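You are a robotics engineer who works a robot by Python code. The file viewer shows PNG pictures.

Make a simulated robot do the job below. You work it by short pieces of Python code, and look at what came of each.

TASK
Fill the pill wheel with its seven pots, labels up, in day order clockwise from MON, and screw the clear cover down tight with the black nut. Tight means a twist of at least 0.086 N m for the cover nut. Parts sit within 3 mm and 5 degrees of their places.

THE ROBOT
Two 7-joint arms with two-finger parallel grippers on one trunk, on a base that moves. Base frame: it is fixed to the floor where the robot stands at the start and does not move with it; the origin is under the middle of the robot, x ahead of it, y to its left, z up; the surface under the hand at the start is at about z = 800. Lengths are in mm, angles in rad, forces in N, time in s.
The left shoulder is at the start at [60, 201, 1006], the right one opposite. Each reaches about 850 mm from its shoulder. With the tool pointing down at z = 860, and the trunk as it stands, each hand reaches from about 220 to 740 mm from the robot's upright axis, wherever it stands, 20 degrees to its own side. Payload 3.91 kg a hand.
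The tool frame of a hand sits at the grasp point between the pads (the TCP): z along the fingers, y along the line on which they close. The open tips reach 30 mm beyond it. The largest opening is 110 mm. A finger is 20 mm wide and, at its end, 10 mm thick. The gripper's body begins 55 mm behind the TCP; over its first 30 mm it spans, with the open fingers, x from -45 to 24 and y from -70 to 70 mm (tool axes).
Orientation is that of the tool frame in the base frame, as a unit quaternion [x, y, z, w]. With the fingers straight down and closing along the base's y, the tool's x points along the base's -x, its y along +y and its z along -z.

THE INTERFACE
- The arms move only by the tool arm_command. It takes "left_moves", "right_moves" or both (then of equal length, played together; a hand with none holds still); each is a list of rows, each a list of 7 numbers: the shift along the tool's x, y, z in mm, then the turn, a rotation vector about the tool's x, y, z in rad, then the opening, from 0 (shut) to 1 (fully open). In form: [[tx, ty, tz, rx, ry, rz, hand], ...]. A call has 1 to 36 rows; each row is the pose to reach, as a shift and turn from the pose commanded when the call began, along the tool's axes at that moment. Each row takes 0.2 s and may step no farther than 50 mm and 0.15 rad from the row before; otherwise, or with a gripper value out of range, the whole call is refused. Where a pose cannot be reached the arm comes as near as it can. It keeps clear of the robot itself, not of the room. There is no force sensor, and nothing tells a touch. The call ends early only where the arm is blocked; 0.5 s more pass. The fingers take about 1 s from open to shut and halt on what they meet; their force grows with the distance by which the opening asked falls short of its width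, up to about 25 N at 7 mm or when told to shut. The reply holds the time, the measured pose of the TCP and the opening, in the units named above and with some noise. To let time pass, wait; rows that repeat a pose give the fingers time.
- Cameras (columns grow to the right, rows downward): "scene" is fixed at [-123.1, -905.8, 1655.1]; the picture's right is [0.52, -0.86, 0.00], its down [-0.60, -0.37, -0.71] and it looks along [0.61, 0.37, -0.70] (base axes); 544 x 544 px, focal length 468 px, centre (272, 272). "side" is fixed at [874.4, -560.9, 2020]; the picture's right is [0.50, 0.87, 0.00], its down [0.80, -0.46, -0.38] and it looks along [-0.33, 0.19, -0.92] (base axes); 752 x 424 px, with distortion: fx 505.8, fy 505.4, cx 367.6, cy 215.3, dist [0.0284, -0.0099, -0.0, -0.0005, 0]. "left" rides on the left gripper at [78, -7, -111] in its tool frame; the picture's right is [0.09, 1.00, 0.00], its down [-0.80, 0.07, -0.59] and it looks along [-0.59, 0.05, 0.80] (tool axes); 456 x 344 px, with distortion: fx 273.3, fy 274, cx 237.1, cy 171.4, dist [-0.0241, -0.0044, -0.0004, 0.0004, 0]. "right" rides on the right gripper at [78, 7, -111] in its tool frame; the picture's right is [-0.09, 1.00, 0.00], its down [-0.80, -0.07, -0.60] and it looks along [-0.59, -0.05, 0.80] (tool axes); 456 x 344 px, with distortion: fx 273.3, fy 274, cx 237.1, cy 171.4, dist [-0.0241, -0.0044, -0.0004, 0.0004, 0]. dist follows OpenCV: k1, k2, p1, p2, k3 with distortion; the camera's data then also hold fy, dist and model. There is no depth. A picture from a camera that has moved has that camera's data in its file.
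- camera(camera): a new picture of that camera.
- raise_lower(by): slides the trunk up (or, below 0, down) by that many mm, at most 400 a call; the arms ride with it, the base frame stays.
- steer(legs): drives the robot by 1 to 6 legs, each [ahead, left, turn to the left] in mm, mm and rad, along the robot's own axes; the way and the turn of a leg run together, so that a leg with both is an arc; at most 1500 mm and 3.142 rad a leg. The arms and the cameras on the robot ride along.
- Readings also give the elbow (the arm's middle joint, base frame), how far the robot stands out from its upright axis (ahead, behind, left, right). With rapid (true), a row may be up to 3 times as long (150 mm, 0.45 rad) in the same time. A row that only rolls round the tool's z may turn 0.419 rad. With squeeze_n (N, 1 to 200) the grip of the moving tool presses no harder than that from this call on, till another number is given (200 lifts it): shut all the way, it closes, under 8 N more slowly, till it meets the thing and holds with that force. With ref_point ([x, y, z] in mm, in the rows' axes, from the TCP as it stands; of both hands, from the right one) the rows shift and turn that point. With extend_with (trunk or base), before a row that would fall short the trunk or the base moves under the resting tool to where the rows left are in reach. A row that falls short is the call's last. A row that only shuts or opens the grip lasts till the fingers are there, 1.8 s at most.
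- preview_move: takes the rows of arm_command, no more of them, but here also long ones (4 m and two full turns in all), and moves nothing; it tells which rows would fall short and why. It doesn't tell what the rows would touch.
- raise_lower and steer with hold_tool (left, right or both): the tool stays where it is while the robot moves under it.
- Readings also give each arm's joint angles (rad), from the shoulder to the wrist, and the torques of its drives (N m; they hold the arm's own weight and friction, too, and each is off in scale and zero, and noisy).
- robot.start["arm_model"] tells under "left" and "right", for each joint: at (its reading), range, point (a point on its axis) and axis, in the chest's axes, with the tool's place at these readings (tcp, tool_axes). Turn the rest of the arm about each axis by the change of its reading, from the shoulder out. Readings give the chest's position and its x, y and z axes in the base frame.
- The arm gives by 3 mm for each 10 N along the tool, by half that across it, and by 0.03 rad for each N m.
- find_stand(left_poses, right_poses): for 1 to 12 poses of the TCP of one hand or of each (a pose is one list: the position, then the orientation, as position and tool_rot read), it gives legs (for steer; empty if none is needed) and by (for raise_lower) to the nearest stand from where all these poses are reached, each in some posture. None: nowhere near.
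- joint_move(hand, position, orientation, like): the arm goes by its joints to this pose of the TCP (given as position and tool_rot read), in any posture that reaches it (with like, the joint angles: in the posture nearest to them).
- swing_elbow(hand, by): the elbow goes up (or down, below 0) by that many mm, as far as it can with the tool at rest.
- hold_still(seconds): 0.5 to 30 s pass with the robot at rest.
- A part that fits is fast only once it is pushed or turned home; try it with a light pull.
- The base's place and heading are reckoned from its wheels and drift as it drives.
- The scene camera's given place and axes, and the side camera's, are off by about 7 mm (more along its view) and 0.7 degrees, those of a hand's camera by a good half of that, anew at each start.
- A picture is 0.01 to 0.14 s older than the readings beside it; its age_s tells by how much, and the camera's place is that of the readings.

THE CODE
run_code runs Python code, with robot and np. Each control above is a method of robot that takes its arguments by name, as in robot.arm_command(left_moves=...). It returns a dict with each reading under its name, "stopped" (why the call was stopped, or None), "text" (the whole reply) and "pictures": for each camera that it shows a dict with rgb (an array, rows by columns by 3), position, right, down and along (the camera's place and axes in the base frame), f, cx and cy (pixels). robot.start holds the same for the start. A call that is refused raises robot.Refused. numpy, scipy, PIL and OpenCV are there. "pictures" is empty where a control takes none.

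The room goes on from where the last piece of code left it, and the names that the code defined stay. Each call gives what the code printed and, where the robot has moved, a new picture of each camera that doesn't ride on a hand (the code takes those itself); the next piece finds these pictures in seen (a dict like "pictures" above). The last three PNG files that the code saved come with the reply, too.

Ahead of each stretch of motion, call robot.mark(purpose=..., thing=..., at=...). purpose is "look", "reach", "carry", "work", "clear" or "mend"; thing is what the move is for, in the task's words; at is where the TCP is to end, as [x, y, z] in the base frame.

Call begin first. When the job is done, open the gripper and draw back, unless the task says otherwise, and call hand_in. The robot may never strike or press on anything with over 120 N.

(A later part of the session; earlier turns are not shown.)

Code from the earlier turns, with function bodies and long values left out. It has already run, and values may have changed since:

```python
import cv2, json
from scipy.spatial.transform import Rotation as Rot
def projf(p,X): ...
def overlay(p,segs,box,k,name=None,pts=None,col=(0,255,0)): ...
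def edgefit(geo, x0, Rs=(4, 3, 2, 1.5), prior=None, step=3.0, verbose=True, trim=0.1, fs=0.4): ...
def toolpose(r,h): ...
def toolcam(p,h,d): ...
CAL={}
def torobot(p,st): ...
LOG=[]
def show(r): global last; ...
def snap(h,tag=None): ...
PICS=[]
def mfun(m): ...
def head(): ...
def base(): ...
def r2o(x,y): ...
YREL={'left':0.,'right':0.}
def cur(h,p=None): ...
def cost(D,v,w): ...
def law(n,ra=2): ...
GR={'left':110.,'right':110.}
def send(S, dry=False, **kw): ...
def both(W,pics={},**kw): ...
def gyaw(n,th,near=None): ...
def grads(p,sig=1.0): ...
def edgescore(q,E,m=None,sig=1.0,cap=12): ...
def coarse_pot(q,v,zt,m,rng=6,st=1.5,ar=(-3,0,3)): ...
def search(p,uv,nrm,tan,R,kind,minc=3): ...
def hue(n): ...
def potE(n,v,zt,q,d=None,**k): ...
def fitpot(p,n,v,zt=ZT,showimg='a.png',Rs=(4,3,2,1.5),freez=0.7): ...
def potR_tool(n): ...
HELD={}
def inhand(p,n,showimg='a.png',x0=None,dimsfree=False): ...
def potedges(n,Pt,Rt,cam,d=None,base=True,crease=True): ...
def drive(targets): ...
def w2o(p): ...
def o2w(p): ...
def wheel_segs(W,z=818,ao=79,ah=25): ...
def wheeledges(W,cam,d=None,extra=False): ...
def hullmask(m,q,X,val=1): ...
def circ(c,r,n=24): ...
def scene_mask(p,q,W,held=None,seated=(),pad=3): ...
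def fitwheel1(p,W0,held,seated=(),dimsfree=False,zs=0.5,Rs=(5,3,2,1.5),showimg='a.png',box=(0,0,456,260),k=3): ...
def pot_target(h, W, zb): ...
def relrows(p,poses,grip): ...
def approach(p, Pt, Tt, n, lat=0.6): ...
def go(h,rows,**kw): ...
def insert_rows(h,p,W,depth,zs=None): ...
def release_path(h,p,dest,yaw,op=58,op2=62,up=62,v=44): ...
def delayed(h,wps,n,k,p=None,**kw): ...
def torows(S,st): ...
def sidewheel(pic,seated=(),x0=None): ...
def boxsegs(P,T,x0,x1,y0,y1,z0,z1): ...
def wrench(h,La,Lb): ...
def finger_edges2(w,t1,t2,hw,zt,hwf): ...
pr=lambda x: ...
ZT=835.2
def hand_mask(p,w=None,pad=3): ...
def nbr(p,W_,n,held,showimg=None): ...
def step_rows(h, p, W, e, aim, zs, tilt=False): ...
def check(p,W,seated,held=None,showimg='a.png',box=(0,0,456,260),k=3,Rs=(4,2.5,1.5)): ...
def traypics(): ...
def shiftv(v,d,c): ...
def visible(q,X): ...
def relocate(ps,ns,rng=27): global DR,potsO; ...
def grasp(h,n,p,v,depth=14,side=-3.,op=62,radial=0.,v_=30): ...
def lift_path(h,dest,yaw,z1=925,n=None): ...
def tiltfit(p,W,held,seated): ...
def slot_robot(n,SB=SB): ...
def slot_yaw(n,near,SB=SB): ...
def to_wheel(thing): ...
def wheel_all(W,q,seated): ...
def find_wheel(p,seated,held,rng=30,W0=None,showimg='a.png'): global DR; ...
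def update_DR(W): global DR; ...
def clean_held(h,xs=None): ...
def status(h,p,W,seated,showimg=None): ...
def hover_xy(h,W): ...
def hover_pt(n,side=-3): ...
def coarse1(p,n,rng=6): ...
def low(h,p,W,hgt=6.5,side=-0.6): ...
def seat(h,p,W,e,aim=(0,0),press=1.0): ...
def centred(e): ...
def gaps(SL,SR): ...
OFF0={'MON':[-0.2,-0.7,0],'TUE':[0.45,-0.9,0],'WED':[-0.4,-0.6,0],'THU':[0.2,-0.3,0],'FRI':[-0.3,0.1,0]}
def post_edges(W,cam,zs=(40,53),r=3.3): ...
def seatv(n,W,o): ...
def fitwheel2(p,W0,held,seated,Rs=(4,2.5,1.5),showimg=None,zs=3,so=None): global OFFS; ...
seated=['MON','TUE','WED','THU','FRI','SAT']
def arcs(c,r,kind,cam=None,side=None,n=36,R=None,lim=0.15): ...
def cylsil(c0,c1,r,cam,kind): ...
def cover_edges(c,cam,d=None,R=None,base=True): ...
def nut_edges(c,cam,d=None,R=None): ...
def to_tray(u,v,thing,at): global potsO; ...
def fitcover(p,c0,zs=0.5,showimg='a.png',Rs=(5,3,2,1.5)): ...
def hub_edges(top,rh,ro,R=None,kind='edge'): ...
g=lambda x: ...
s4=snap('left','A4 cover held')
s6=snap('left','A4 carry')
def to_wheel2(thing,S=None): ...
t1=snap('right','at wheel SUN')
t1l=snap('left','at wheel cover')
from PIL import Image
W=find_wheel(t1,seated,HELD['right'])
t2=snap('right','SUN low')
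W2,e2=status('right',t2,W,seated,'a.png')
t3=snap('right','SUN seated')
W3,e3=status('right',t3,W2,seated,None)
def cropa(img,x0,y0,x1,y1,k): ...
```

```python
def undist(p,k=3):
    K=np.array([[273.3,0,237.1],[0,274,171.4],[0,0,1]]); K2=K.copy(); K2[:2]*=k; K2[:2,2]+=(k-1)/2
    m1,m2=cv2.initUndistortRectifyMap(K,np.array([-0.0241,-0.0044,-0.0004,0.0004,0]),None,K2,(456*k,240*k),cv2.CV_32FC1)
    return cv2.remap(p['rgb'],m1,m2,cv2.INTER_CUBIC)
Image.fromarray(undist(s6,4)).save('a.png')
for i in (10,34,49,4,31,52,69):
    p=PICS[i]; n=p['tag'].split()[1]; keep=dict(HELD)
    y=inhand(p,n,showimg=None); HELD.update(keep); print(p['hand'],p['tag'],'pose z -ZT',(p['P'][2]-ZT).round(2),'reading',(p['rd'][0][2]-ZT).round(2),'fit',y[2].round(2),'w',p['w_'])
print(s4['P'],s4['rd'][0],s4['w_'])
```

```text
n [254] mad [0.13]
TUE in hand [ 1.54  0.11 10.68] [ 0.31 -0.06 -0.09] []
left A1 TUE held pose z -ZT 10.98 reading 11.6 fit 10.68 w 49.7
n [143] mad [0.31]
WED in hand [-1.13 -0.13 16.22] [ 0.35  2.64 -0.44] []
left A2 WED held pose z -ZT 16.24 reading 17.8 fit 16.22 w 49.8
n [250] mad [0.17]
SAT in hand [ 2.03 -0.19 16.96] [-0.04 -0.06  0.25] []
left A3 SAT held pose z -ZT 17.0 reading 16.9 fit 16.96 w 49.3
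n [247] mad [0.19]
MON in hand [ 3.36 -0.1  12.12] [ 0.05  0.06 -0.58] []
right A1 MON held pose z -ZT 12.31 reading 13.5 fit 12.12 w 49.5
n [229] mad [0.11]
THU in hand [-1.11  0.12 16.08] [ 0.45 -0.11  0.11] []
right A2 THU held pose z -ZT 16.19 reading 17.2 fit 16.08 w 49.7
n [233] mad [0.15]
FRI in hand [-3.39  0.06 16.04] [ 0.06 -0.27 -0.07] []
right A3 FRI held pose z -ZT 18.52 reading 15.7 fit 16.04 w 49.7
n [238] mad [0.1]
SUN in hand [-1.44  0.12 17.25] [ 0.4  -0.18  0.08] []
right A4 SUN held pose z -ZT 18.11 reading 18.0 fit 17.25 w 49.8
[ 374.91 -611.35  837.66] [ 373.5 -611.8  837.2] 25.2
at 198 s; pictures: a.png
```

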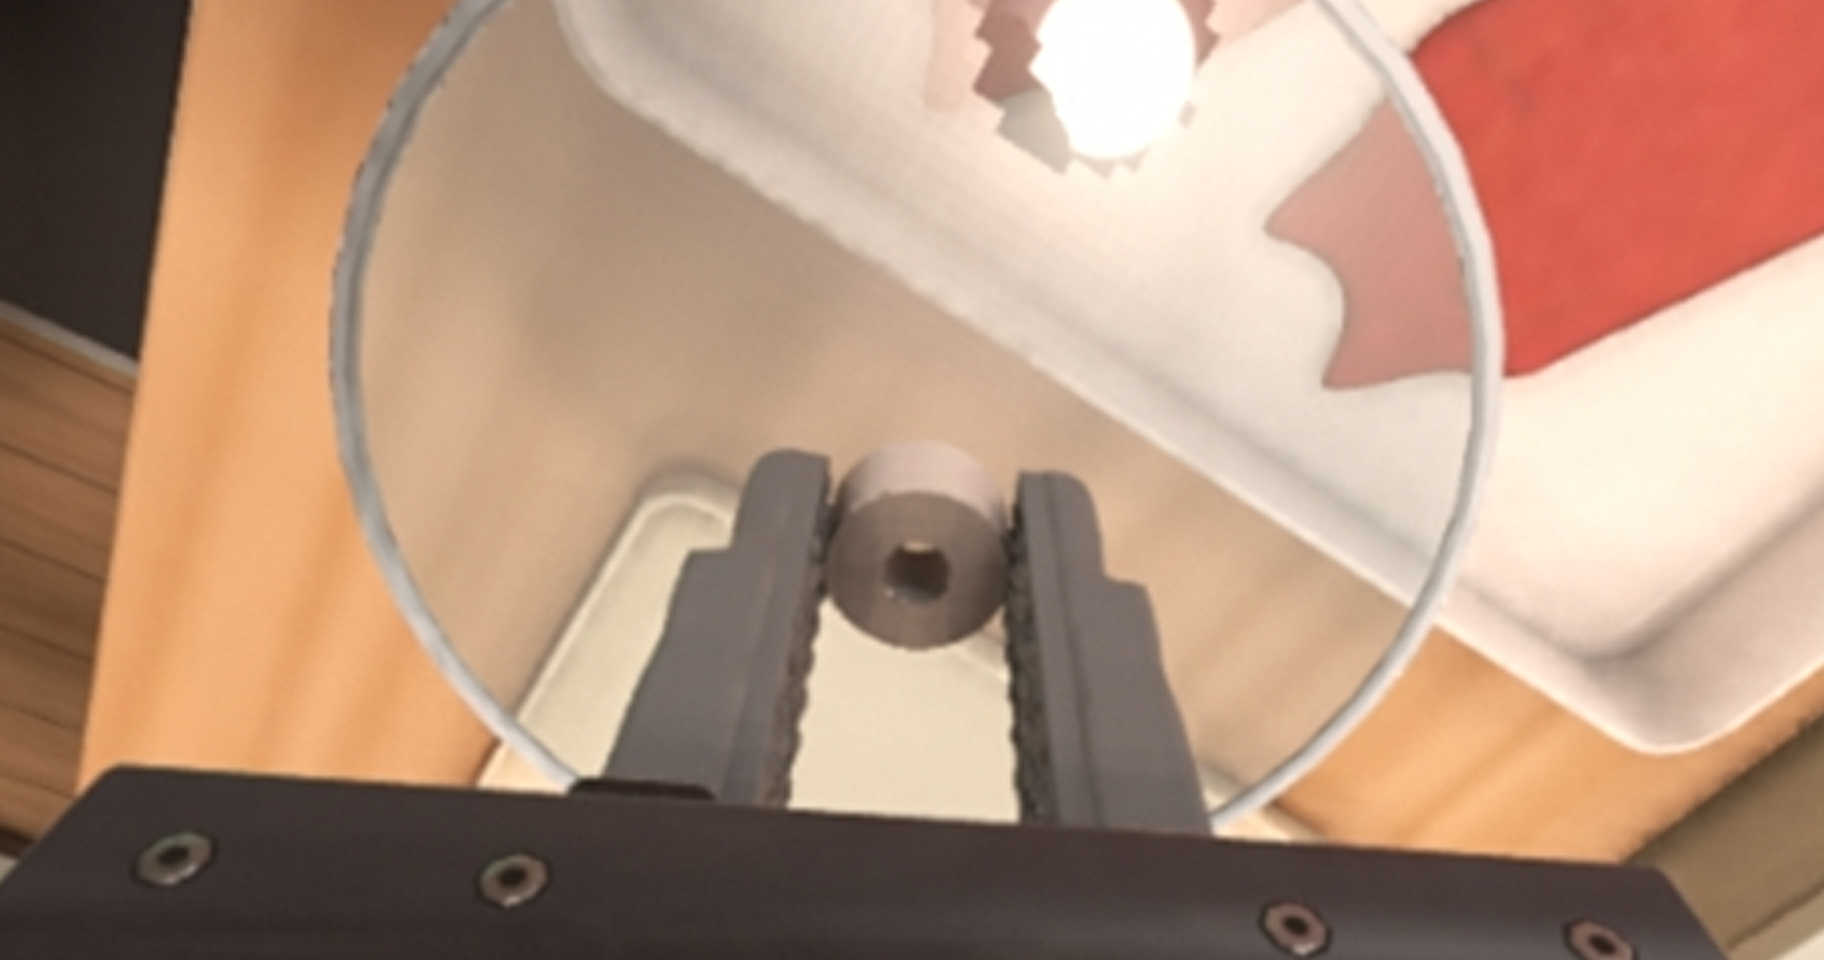

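```python
Rf=np.diag([-1.,1.,-1.])
def tq(p): 
    q=toolcam(p,p['hand'],CAL[p['hand']]); return q
def hubE(top,rh,ro,hh,cam):
    top=np.array(top,float); c=top+[0,0,hh]
    return arcs(top,rh,'edge',R=Rf,n=36)+arcs(top,ro,'edge',R=Rf,n=16)+arcs(c,rh,'edge',cam,'near',R=Rf,n=36,lim=0.3)
for zfix in (17,18,19,20):
  for p in (s6,t1l):
    q=tq(p); mf=mfun(hand_mask(p,pad=2))
    g=lambda x:[(q,hubE(x[:3],x[3],x[4],x[5],q['position']),mf)]
    x0=np.array([0.6*(18-zfix),0,zfix,13.1,4.7,16.4])
    x,info=edgefit(g,x0,Rs=(4,2.5,1.5),step=1.5,prior=lambda x:[(x[2]-zfix)*10],verbose=False)
    print(zfix,p['tag'],x,[len(r) for r in info['rs']],np.median(abs(info['rs'][0])).round(2))
    if zfix==18: overlay(q,[(e[0],e[1]) for e in g(x)[0][1] if e[2]],(190,95,275,180),10,'a.png' if p is s6 else 'b.png',pts=info['M'][0][2])
```

```text
17 A4 carry [ 0.11  0.01 17.   13.11  4.29 12.48] [70] 0.14
17 at wheel cover [-0.74 -0.04 17.   12.67  4.52 15.42] [98] 0.14
18 A4 carry [-0.48  0.03 18.   13.21  4.33 12.6 ] [71] 0.15
18 at wheel cover [-1.31 -0.03 18.   12.79  4.56 15.41] [96] 0.14
19 A4 carry [-1.26  0.03 19.   13.18  4.47 13.5 ] [78] 0.16
19 at wheel cover [-1.92 -0.01 19.   12.88  4.59 15.6 ] [97] 0.15
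20 A4 carry [-2.49  0.03 20.   12.76  4.53 16.36] [97] 0.15
20 at wheel cover [-2.52  0.01 20.   12.98  4.63 15.72] [97] 0.15
at 198 s; pictures: a.png, b.png
```

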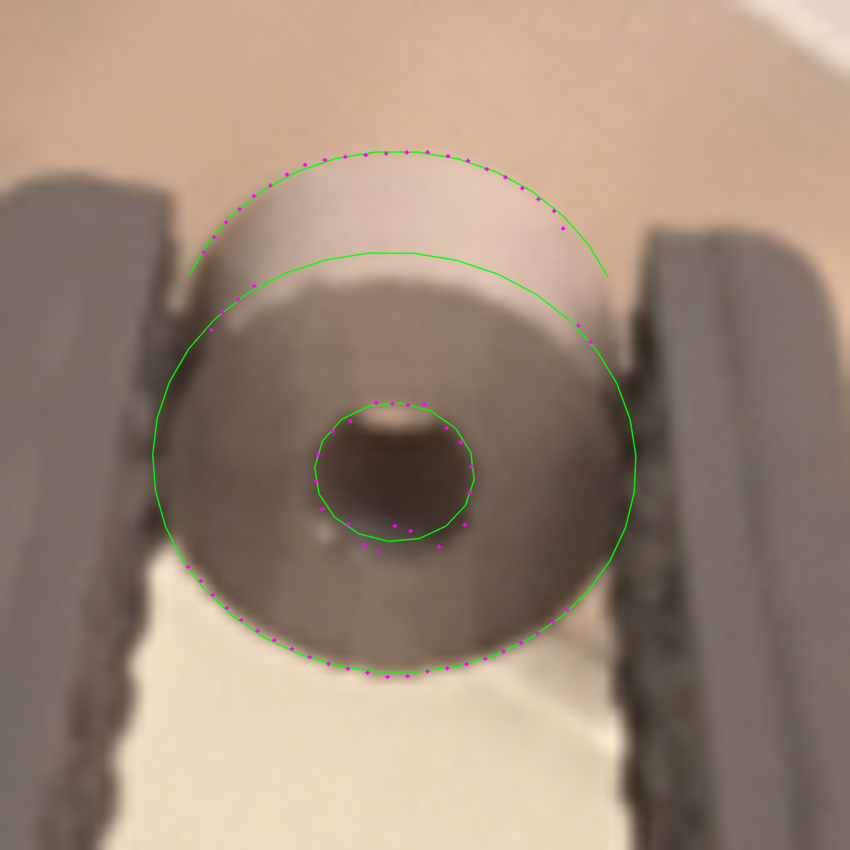

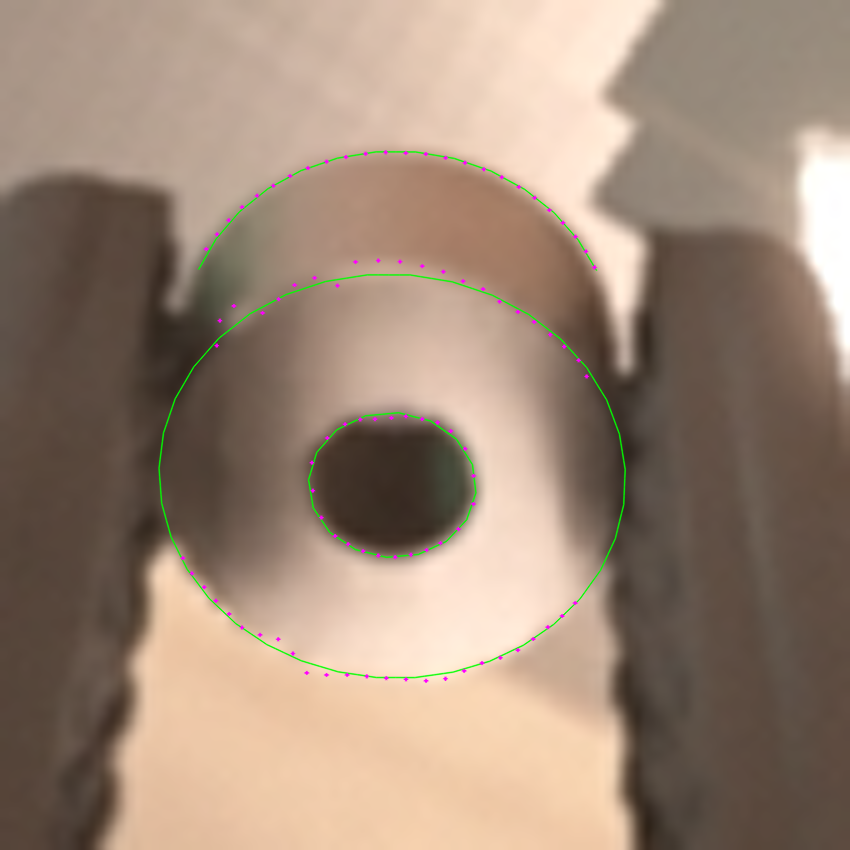

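```python
def unwrap(q,c,r0,r1,dr=0.1,a0=0,a1=360,da=0.25,R=np.eye(3)):
    a=np.radians(np.arange(a0,a1,da)); r=np.arange(r0,r1,dr)
    X=np.array(c)+np.stack([np.outer(r,np.cos(a)),np.outer(r,np.sin(a)),np.zeros((len(r),len(a)))],-1)@R.T
    uv=projf(q,X.reshape(-1,3)).reshape(len(r),len(a),2).astype(np.float32)
    return cv2.remap(q['rgb'],uv[...,0],uv[...,1],cv2.INTER_CUBIC)
ims=[unwrap(tq(p),[-2,0,35],72,88,dr=0.08) for p in (s4,s6,t1l)]
im=np.vstack(ims).copy()
for k in range(3):
    for r in range(72,88,2): cv2.putText(im,str(r),(0,k*200+int((r-72)/0.08)+4),0,0.4,(0,255,0),1); cv2.line(im,(25,k*200+int((r-72)/0.08)),(1440,k*200+int((r-72)/0.08)),(0,255,0),1) if r in(78,82) else None
Image.fromarray(im).save('a.png')
p=PICS[65]; Image.fromarray(cropa(p['rgb'],100,0,356,200,6)).save('b.png')
print(p['P'],s4['P'])
p=PICS[63]; Image.fromarray(cropa(p['rgb'],0,0,456,240,3)).save('c.png')
```

```text
[ 374.14 -614.49  872.18] [ 374.91 -611.35  837.66]
at 198 s; pictures: a.png, b.png, c.png
```

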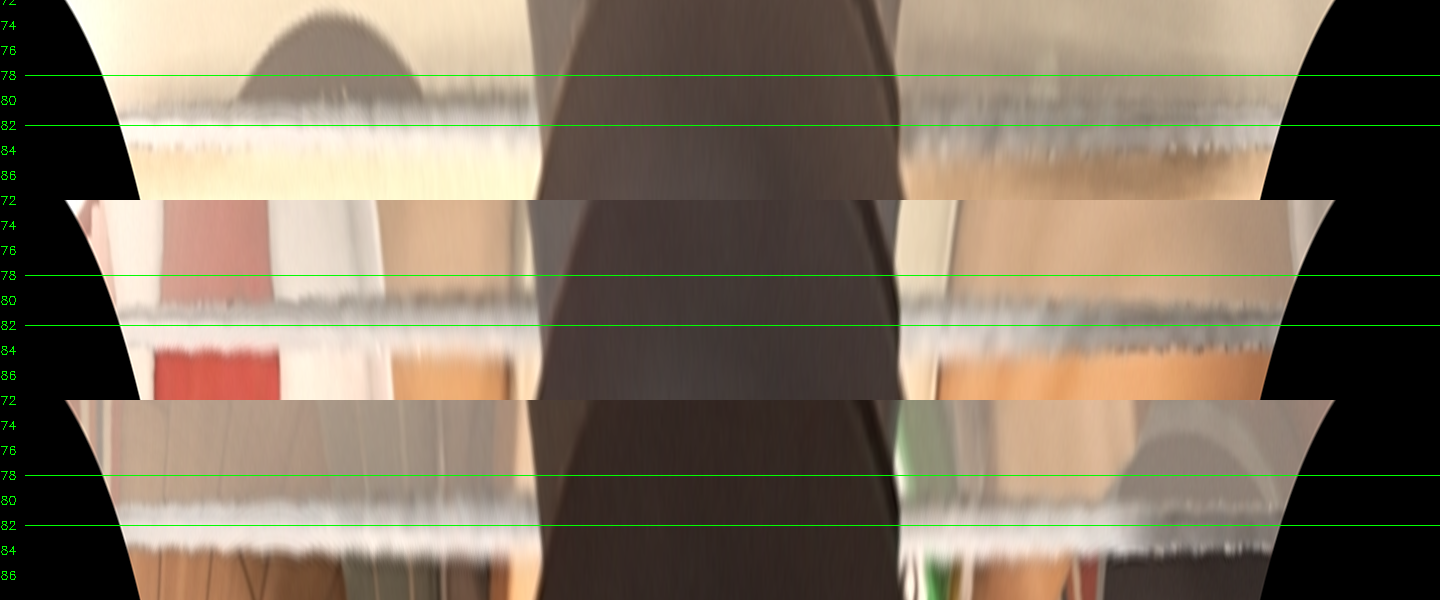

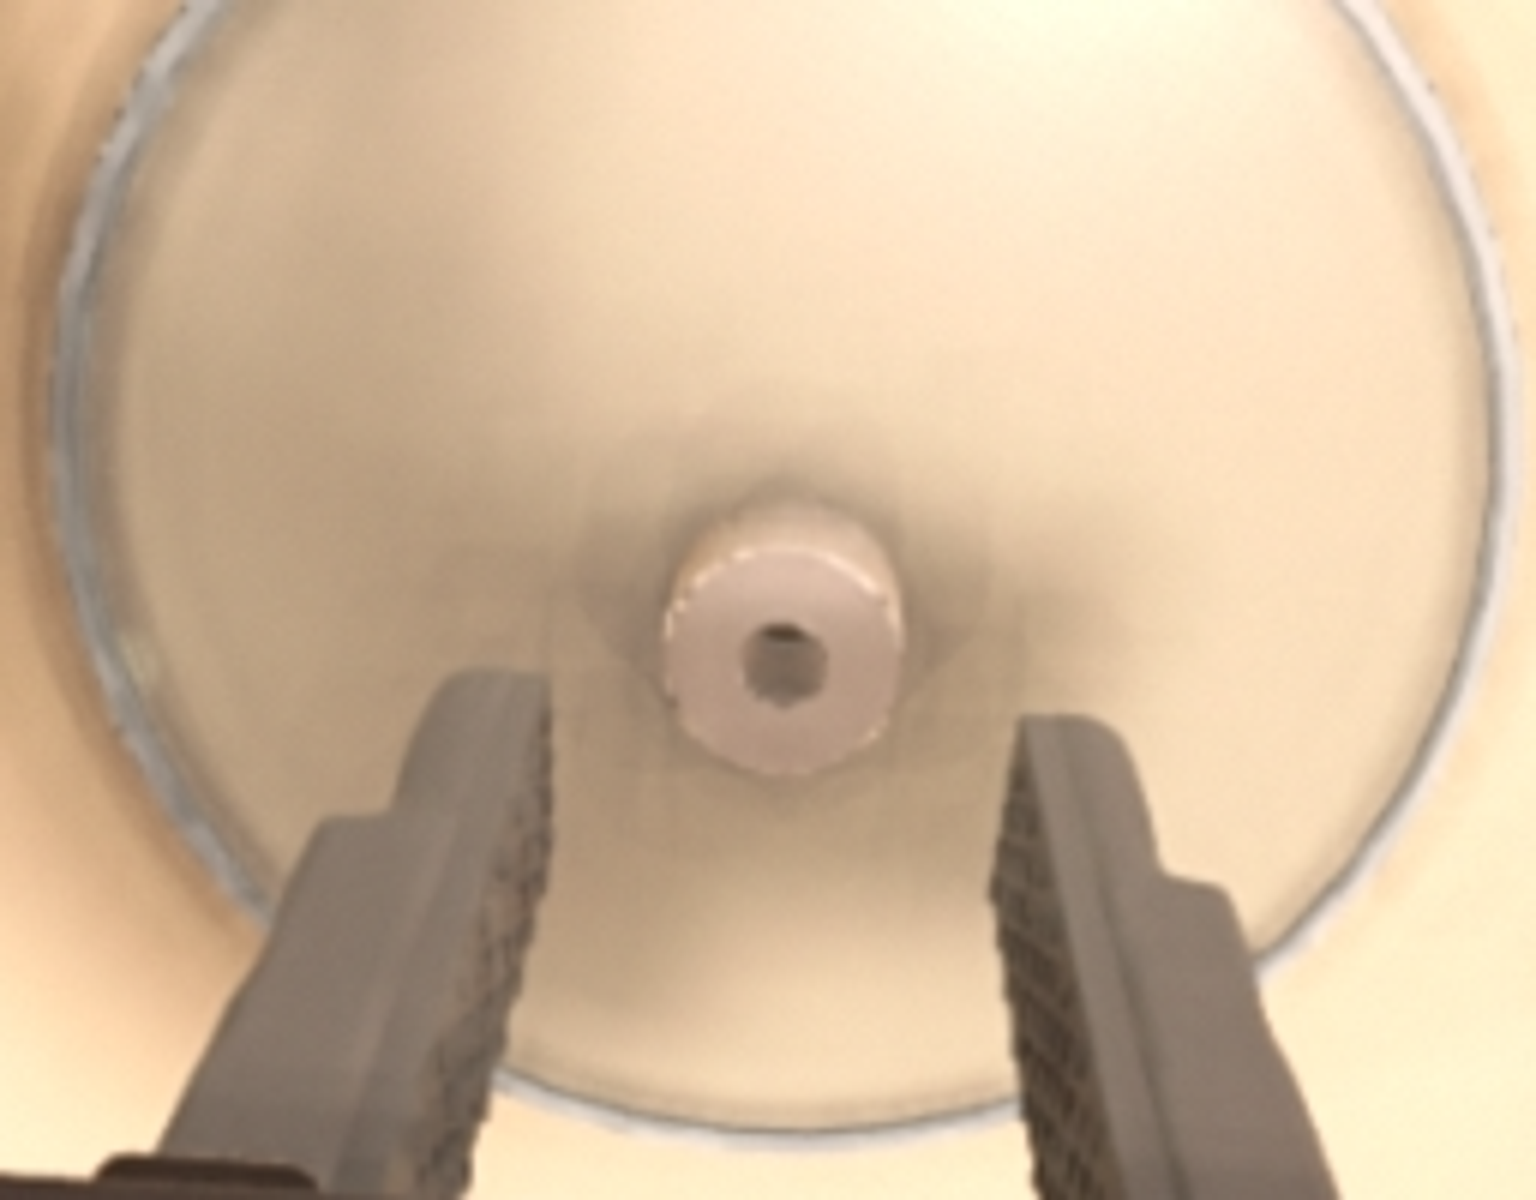

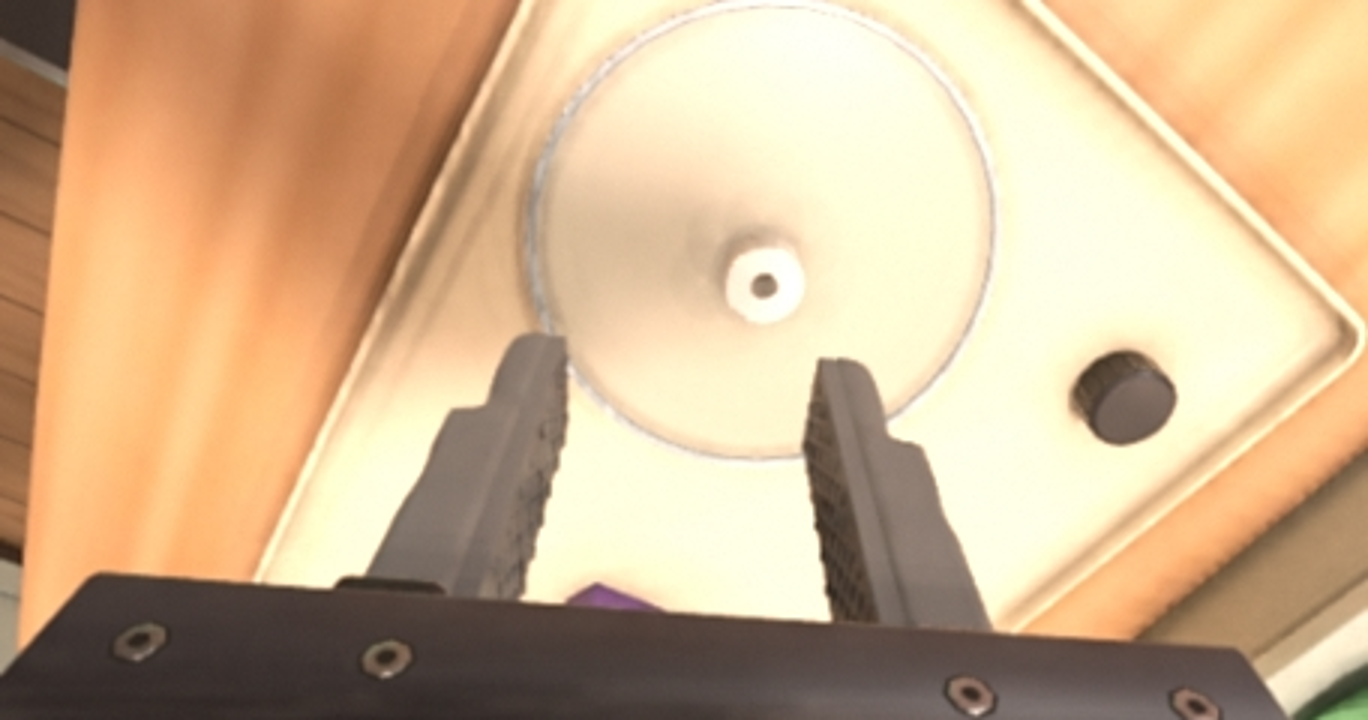

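```python
def beadE(c,R0,rt,cam,R=np.eye(3),n=72):
    a=np.arange(n+1)*2*np.pi/n; U=np.c_[np.cos(a),np.sin(a),0*a]@R.T; Tn=np.c_[-np.sin(a),np.cos(a),0*a]@R.T
    X=np.array(c)+R0*U; d=X-cam; N=np.cross(Tn,d); N/=np.linalg.norm(N,axis=1)[:,None]; N*=np.sign((N*U).sum(1))[:,None]
    E=[]
    for sg in(1,-1):
        Y=X+sg*rt*N; E+=[(Y[i],Y[i+1],'edge','arc') for i in range(n)]
    return E
for p in (s4,s6,t1l):
    q=tq(p); mf=mfun(hand_mask(p,pad=4))
    g=lambda x:[(q,beadE([x[0],x[1],35],x[2],x[3],q['position'],Rot.from_rotvec([x[4],x[5],0]).as_matrix()),mf)]
    for st in (1e4,30):
        x,info=edgefit(g,[-2,0,82.1,1.7,0,0],Rs=(1.5,1.2),step=2,prior=lambda x:x[4:]*st,verbose=False)
        print(p['tag'],x[:4],np.degrees(x[4:]),[len(r) for r in info['rs']],np.median(abs(info['rs'][0])).round(2))
print('tool tilt at grasp',np.degrees(s4['T'][2,:2]))
Wc=W3.copy(); wr=torobot(Wc[:3],base()); print('wheel in robot',wr[:2],np.degrees(wr[2]))
SR=release_path('right',t3,[*r2o(wr[0],-150),965],np.radians(90),op=57,op2=57)
yl=YREL['left']; Tl=toolpose(last,'left')[1]
hov=Wc[:2]-(Tl@[-2.0,0,0])[:2]
n=len(SR[0]); print(n)
SL=delayed('left',[[*(0.6*hov+0.4*cur('left')[0][:2]),955,yl,0],[*hov,925,yl,0]],n+3,6,rad=60)
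gaps(SL,SR); print(SR[0].round(1)); print(SL[0].round(1)); send({'left':SL,'right':SR},dry=True); GR['right']=0.
```

```text
A4 cover held [-2.17 -0.04 81.91  1.94] [0. 0.] [344] 0.32
A4 cover held [-2.62  0.02 82.    1.91] [0.06 0.85] [346] 0.31
A4 carry [-1.75 -0.11 82.07  1.89] [ 0. -0.] [385] 0.28
A4 carry [-1.31 -0.22 82.01  1.89] [-0.1  -0.56] [388] 0.27
at wheel cover [-2.39 -0.2  82.57  1.6 ] [-0.  0.] [386] 0.19
at wheel cover [-2.32 -0.34 82.57  1.59] [-0.22 -0.08] [388] 0.2
tool tilt at grasp [0.18 0.07]
wheel in robot [475.48  67.86] -91.41826880946952
10
[264, 264, 264, 271, 304, 339, 361, 371, 356, 330, 292, 256, 231, 219]
[[846.5  -8.  857.    0.9  57. ]
 [846.5  -8.  871.1   0.9  57. ]
 [846.5  -8.  899.2   0.9  57. ]
 [840.   -4.8 939.5   0.9  57. ]
 [807.8  11.3 948.8   1.   57. ]
 [775.2  27.5 952.9   1.2  57. ]
 [742.6  43.7 956.9   1.3  57. ]
 [710.   59.9 961.    1.4  57. ]
 [688.3  70.8 963.7   1.5  57. ]
 [677.4  76.2 965.    1.6  57. ]]
[[1109.9  -29.5  965.1   -1.1    0. ]
 [1109.9  -29.5  965.1   -1.1    0. ]
 [1109.9  -29.5  965.1   -1.1    0. ]
 [1109.9  -29.5  965.1   -1.1    0. ]
 [1109.9  -29.5  965.1   -1.1    0. ]
 [1109.9  -29.5  965.1   -1.1    0. ]
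 [1097.5  -26.6  964.1   -1.1    0. ]
 [1072.6  -20.9  962.2   -1.1    0. ]
 [1035.4  -12.2  959.4   -1.1    0. ]
 [ 998.2   -3.6  954.9   -1.1    0. ]
 [ 961.6    4.9  947.5   -1.1    0. ]
 [ 925.6   13.3  937.1   -1.1    0. ]
 [ 902.    18.7  929.    -1.1    0. ]
 [ 890.2   21.5  925.    -1.1    0. ]]
rows 14 preview: every row is in reach
at 198 s; pictures: scene, side
```

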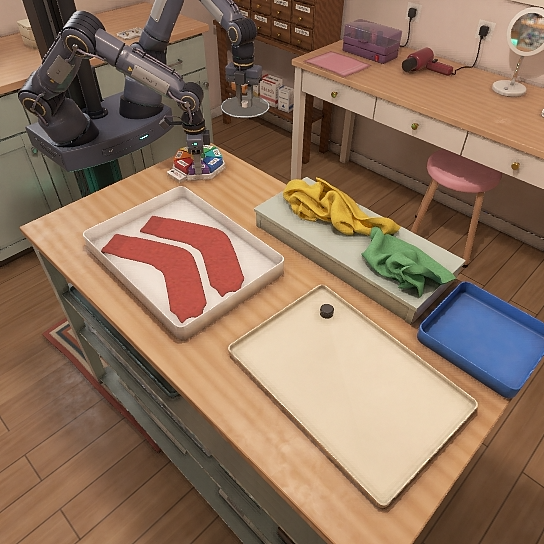

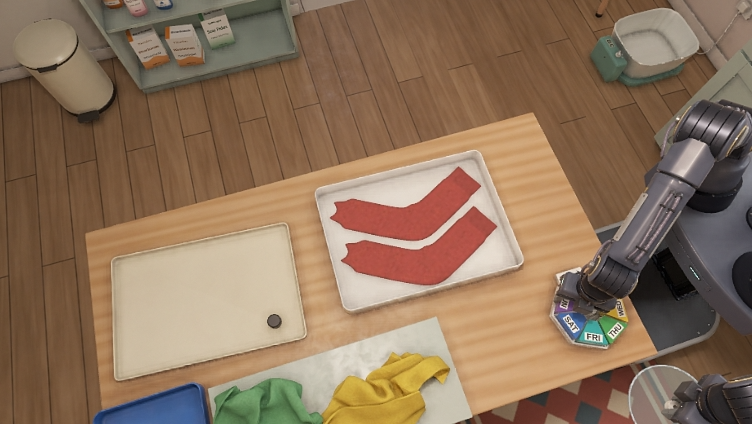

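```python
HUB=np.array([-2.1,-0.1,36.4])
SR=release_path('right',t3,[*r2o(wr[0],-155),965],np.radians(90),op=57,op2=57)
hov=Wc[:2]-(Tl@[HUB[0],HUB[1],0])[:2]
SL=delayed('left',[[*(0.7*hov+0.3*cur('left')[0][:2]),950,yl,0],[*hov,917,yl,0]],14,6,rad=50)
gaps(SL,SR)
robot.mark(purpose='carry',thing='clear cover onto the post, while the right hand lets go of SUN and draws back',at=[float(hov[0]),float(hov[1]),879.])
send({'left':SL,'right':SR})
seated=seated+['SUN'] if 'SUN' not in seated else seated
OFF0['SUN']=[0.3,0.6,0]
c1=snap('left','cover hover')
Image.fromarray(cropa(c1['rgb'],60,0,400,230,4)).save('a.png')
```

```text
[264, 264, 264, 271, 305, 341, 364, 375, 360, 334, 296, 259, 236, 224]
rows 14 preview: every row is in reach
t 202.6 stopped None base [941.3, 501.2, -1.825] chest [940.8, 499.4, 1006.3]
  left [890.1, 21.6, 914.5] yaw -169.8 w 25.2 q [-0.337, 0.668, 0.056, 1.609, -0.422, 1.045, -0.506] tq [-3.38, -11.46, 2.19, -5.37, -0.06, 0.0, 0.03]
  right [670.4, 75.1, 965.0] yaw -14.8 w 56.6 q [-0.162, 0.501, 0.103, 1.606, -0.429, 1.159, -1.117] tq [-6.82, -11.11, 1.86, -7.59, -0.02, -0.13, 0.03]
at 203 s; pictures: scene, side, a.png
```

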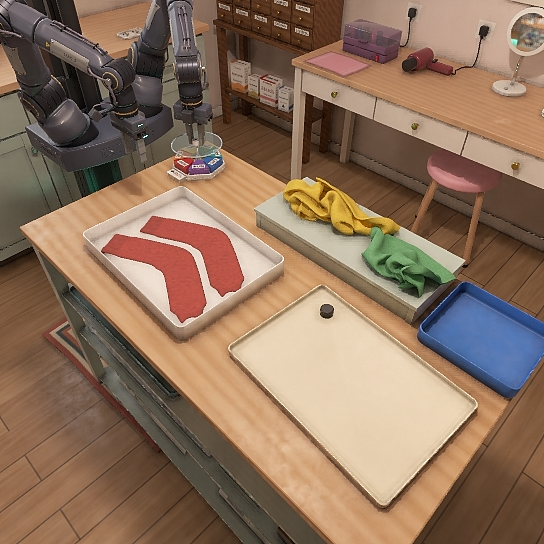

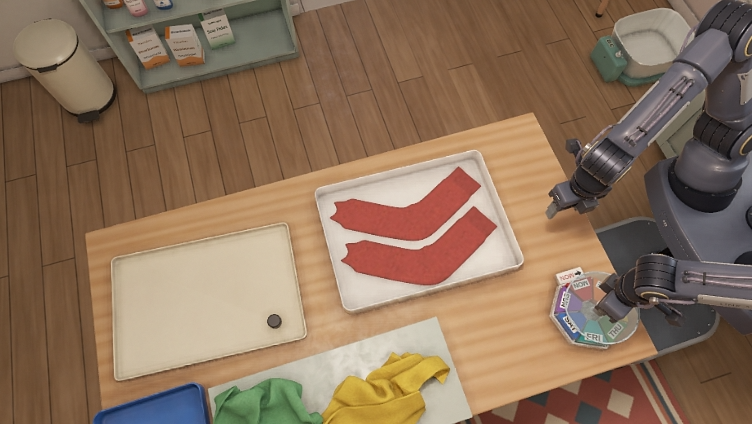

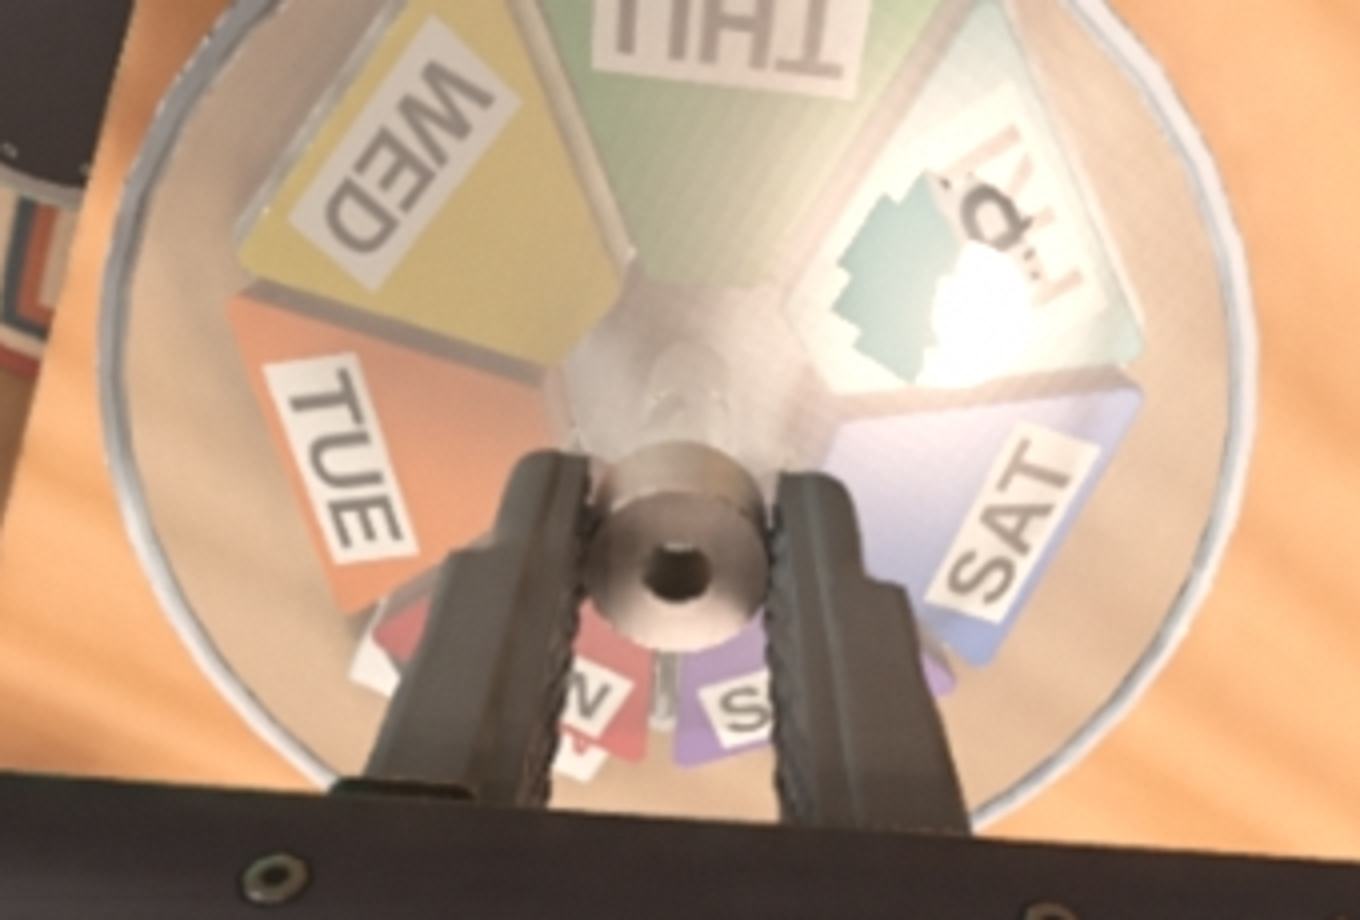

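```python
_sm0=scene_mask if '_sm0' not in globals() else _sm0
def scene_mask(p,q,W,held=None,seated=(),pad=3):
    m=_sm0(p,q,W,held,seated,pad)
    return m|p['xmask'] if 'xmask' in p else m
def cover_mask(p,glare=None):
    q=tq(p); m=np.zeros(p['rgb'].shape[:2],np.uint8)
    hullmask(m,q,np.vstack([circ([HUB[0],HUB[1],18.5],14),circ([HUB[0],HUB[1],36],14)]))
    uv=projf(q,circ([HUB[0],HUB[1],35],82.2)); 
    a=np.radians(np.arange(0,361,3)); uv=projf(q,np.c_[HUB[0]+82.2*np.cos(a),HUB[1]+82.2*np.sin(a),35+0*a])
    cv2.polylines(m,[np.round(uv).astype(np.int32)],True,1,12)
    if glare: cv2.circle(m,glare[:2],glare[2],1,-1)
    return cv2.dilate(m,np.ones((5,5),np.uint8))
def cover_status(p,W0,glare=None,img='a.png'):
    p['xmask']=cover_mask(p,glare)
    W_=fitwheel2(p,W0,None,seated,Rs=(5,3)); W_=fitwheel2(p,W_,None,seated,Rs=(2,1.5),showimg=img)
    st=p['T'].T@(np.r_[W_[:2],W_[3]+54.5]-p['P']); ax=p['T'].T@[0,0,1]
    print('stud top in tool',st,'minus hole mouth',st-HUB,'wheel axis in tool (deg)',np.degrees(ax[:2]))
    return W_,st
Wc1,st1=cover_status(c1,Wc,glare=(295,72,30))
c1b=snap('left','cover hover b'); cover_status(c1b,Wc1,glare=(295,72,30),img=None)
print(c1['P'])
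```

```text
wheel [887.79  19.99] 164.25 817.0 n [13, 462] mad [0.18, 0.22] {'MON': [-0.2, -0.7], 'TUE': [0.4, -0.9], 'WED': [-0.4, -0.6], 'THU': [0.2, -0.3], 'FRI': [-0.3, 0.1], 'SAT': [0.7, 0.3], 'SUN': [0.3, 0.6]}
wheel [887.95  20.05] 164.21 817.3 n [21, 446] mad [0.06, 0.16] {'MON': [-0.3, -0.7], 'TUE': [0.3, -1.0], 'WED': [-0.6, -0.5], 'THU': [0.2, -0.1], 'FRI': [-0.4, -0.1], 'SAT': [0.6, 0.3], 'SUN': [0.3, 0.7]}
stud top in tool [-3.94  0.88 42.15] minus hole mouth [-1.84  0.98  5.75] wheel axis in tool (deg) [ 0.36 -0.  ]
wheel [887.81  20.03] 164.25 817.0 n [18, 465] mad [0.25, 0.22] {'MON': [-0.2, -0.7], 'TUE': [0.4, -0.9], 'WED': [-0.4, -0.6], 'THU': [0.2, -0.3], 'FRI': [-0.3, 0.1], 'SAT': [0.7, 0.3], 'SUN': [0.3, 0.6]}
wheel [887.95  20.05] 164.21 817.3 n [20, 448] mad [0.04, 0.16] {'MON': [-0.3, -0.7], 'TUE': [0.3, -1.0], 'WED': [-0.6, -0.5], 'THU': [0.2, -0.1], 'FRI': [-0.4, -0.1], 'SAT': [0.6, 0.3], 'SUN': [0.3, 0.7]}
stud top in tool [-3.93  0.88 42.14] minus hole mouth [-1.83  0.98  5.74] wheel axis in tool (deg) [ 0.36 -0.  ]
[891.4   21.58 914.01]
at 203 s; pictures: a.png
```

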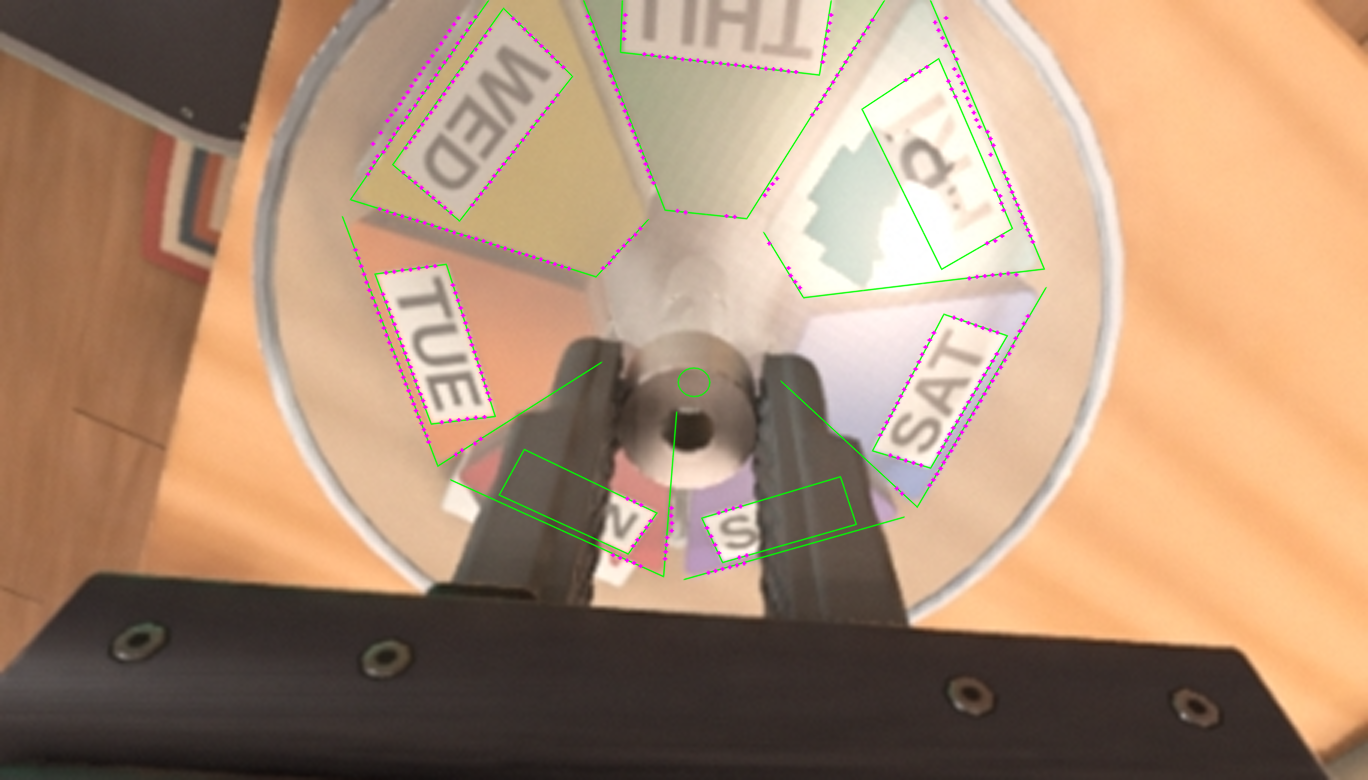

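```python
robot.mark(purpose='carry',thing='clear cover onto the post',at=[float(hov[0]),float(hov[1]),879.])
dx,dy=-1.65,0.95
go('left',[[dx,dy,z,0,0,0,0] for z in (2.0,4.0,7.0,10.0)])
print(wrench('left',LOG[-2],LOG[-1]))
c2=snap('left','cover entering')
Wc2,st2=cover_status(c2,Wc1,glare=(295,72,30))
Image.fromarray(np.hstack([cropa(p['rgb'],190,75,275,180,8) for p in (c1,c2)])).save('b.png')
```

```text
t 203.7 stopped None base [941.3, 501.2, -1.825] chest [940.7, 499.5, 1006.3]
  left [888.9, 21.1, 905.5] yaw -169.7 w 25.2 q [-0.332, 0.686, 0.052, 1.611, -0.428, 1.023, -0.503] tq [-3.25, -11.17, 1.9, -4.24, -0.25, 0.09, 0.07]
  right [670.3, 75.1, 965.2] yaw -14.8 w 56.6 q [-0.162, 0.499, 0.103, 1.606, -0.429, 1.159, -1.117] tq [-6.52, -11.18, 1.68, -7.25, 0.03, -0.07, 0.03]
(array([-2.71,  2.86, -1.68]), array([0.76, 0.36, 0.04]), array([2.36, 1.42, 1.15, 0.32, 0.5 , 0.05]))
wheel [887.1  20.1] 164.19 816.4 n [0, 496] mad [0.19] {'MON': [-0.2, -0.7], 'TUE': [0.5, -0.9], 'WED': [-0.4, -0.6], 'THU': [0.2, -0.3], 'FRI': [-0.3, 0.1], 'SAT': [0.7, 0.3], 'SUN': [0.3, 0.6]}
wheel [887.28  20.18] 164.17 816.7 n [17, 487] mad [0.08, 0.14] {'MON': [-0.2, -0.8], 'TUE': [0.3, -1.0], 'WED': [-0.7, -0.5], 'THU': [0.2, -0.2], 'FRI': [-0.3, -0.0], 'SAT': [0.6, 0.3], 'SUN': [0.3, 0.8]}
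stud top in tool [-2.26 -0.5  33.44] minus hole mouth [-0.16 -0.4  -2.96] wheel axis in tool (deg) [ 0.29 -0.06]
at 204 s; pictures: scene, side, a.png, b.png
```

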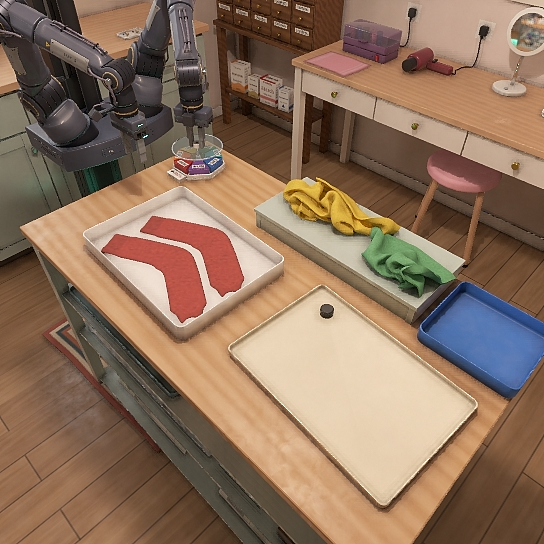

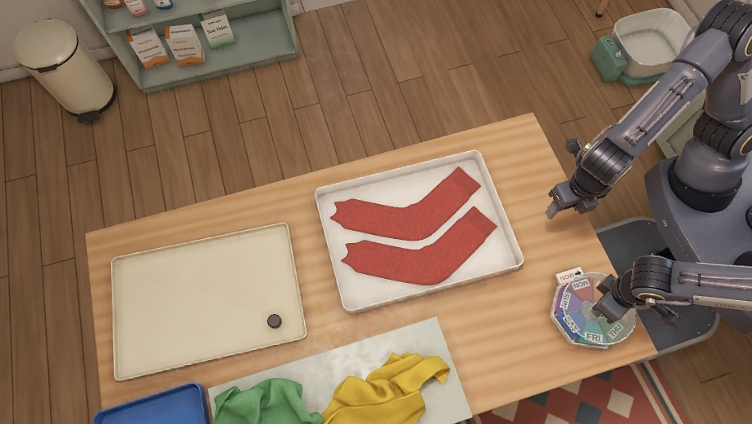

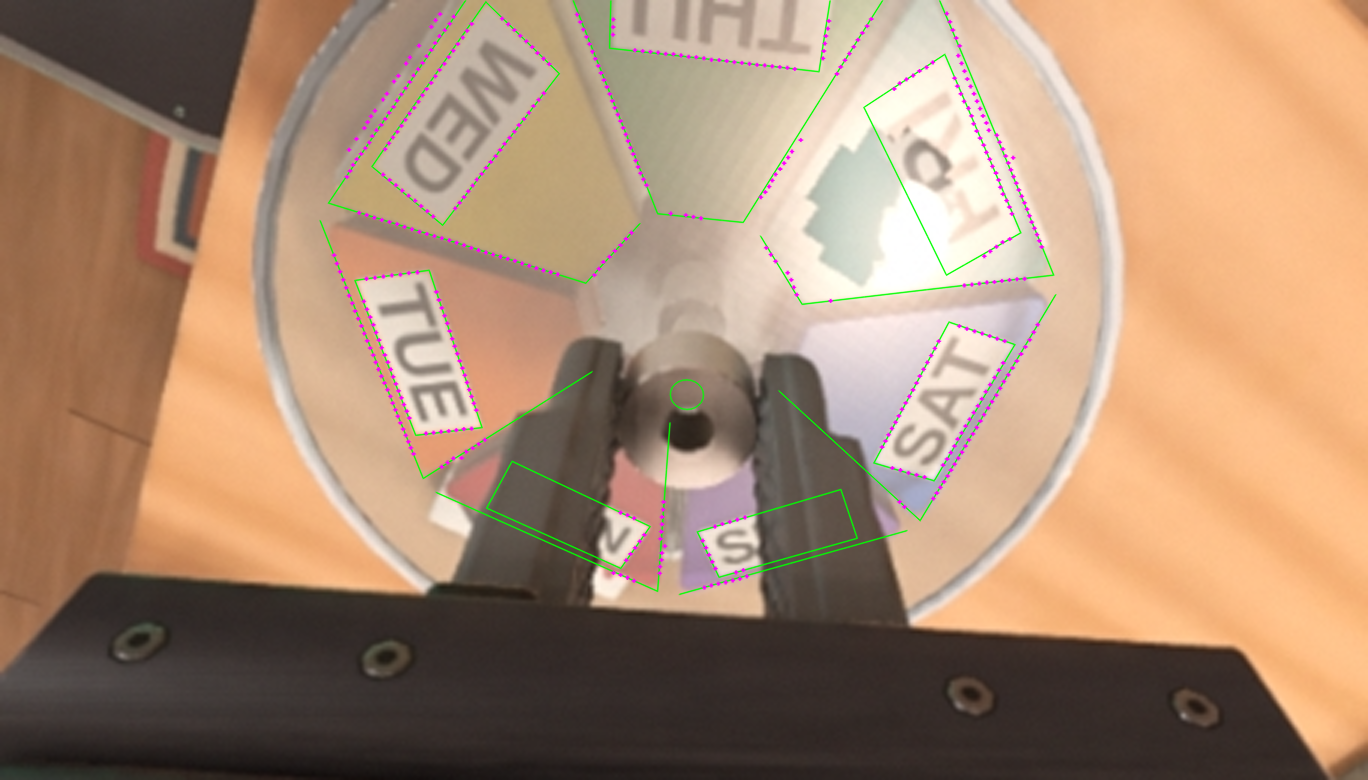

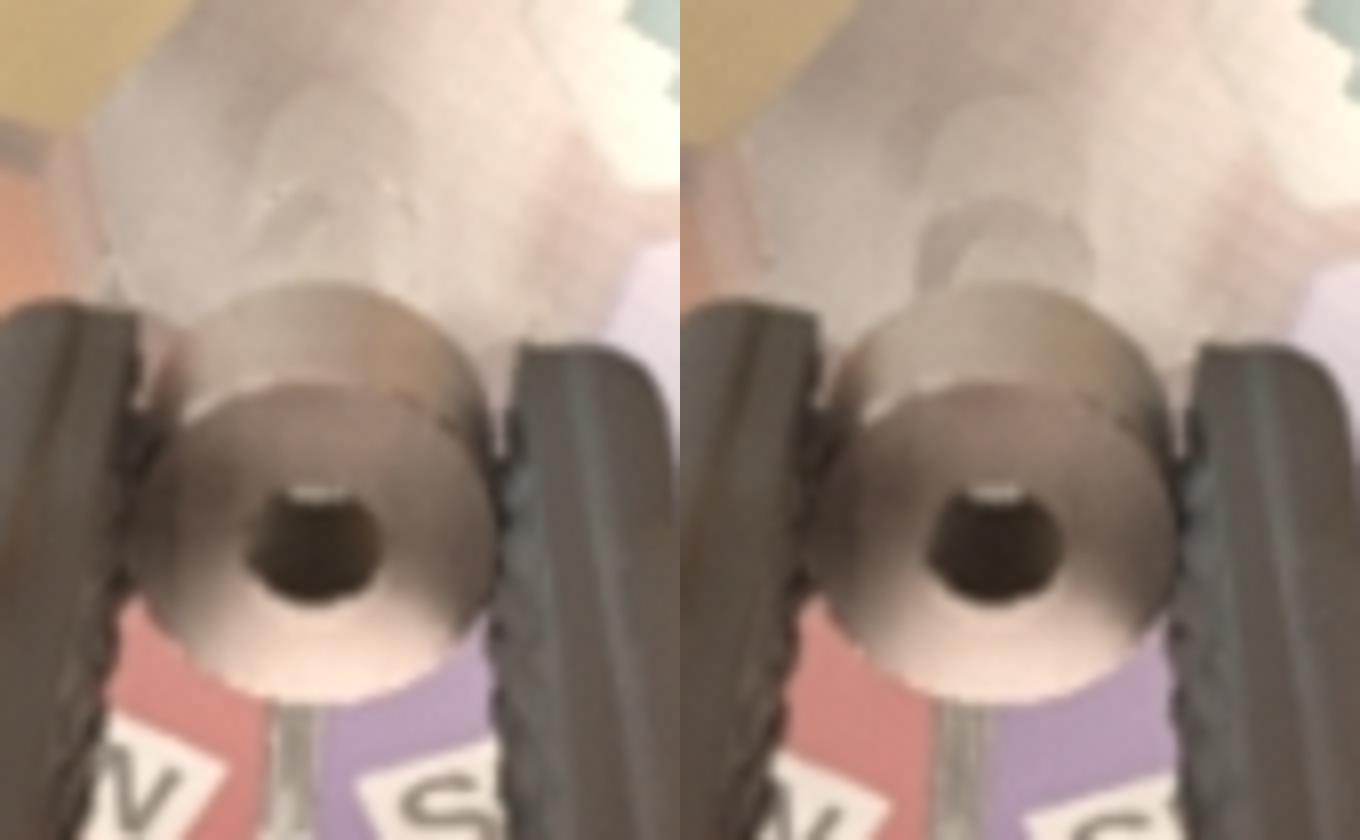

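```python
go('left',[[-0.1,-0.25,z,0,0,0,0] for z in (3.0,8.0,12.0)])
print(wrench('left',LOG[-3],LOG[-1]))
c3=snap('left','cover half on')
Wc3,st3=cover_status(c3,Wc2,glare=(295,72,30),img=None)
Image.fromarray(np.hstack([cropa(p['rgb'],190,75,275,180,8) for p in (c2,c3)])).save('b.png')
```

```text
t 204.6 stopped None base [941.3, 501.2, -1.825] chest [940.7, 499.3, 1006.3]
  left [888.0, 21.7, 893.7] yaw -169.6 w 25.2 q [-0.33, 0.707, 0.045, 1.623, -0.436, 0.99, -0.494] tq [-3.7, -11.47, 1.83, -4.2, -0.16, 0.17, 0.02]
  right [670.3, 75.1, 965.1] yaw -14.8 w 56.6 q [-0.162, 0.499, 0.103, 1.606, -0.429, 1.159, -1.117] tq [-6.45, -11.79, 1.79, -7.11, 0.0, -0.09, 0.04]
(array([-3.12,  3.41, -0.68]), array([ 0.73,  0.43, -0.01]), array([2.35, 1.42, 1.16, 0.32, 0.5 , 0.05]))
wheel [887.54  19.06] 164.09 816.9 n [18, 527] mad [0.44, 0.21] {'MON': [-0.2, -0.7], 'TUE': [0.4, -0.9], 'WED': [-0.4, -0.6], 'THU': [0.2, -0.3], 'FRI': [-0.3, 0.1], 'SAT': [0.7, 0.3], 'SUN': [0.3, 0.6]}
wheel [887.71  19.14] 164.07 817.2 n [20, 521] mad [0.06, 0.13] {'MON': [-0.2, -0.8], 'TUE': [0.3, -1.0], 'WED': [-0.6, -0.5], 'THU': [0.2, -0.2], 'FRI': [-0.4, -0.1], 'SAT': [0.6, 0.3], 'SUN': [0.3, 0.8]}
stud top in tool [-1.47  0.2  20.86] minus hole mouth [  0.63   0.3  -15.54] wheel axis in tool (deg) [0.36 0.05]
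at 205 s; pictures: scene, side, b.png
```

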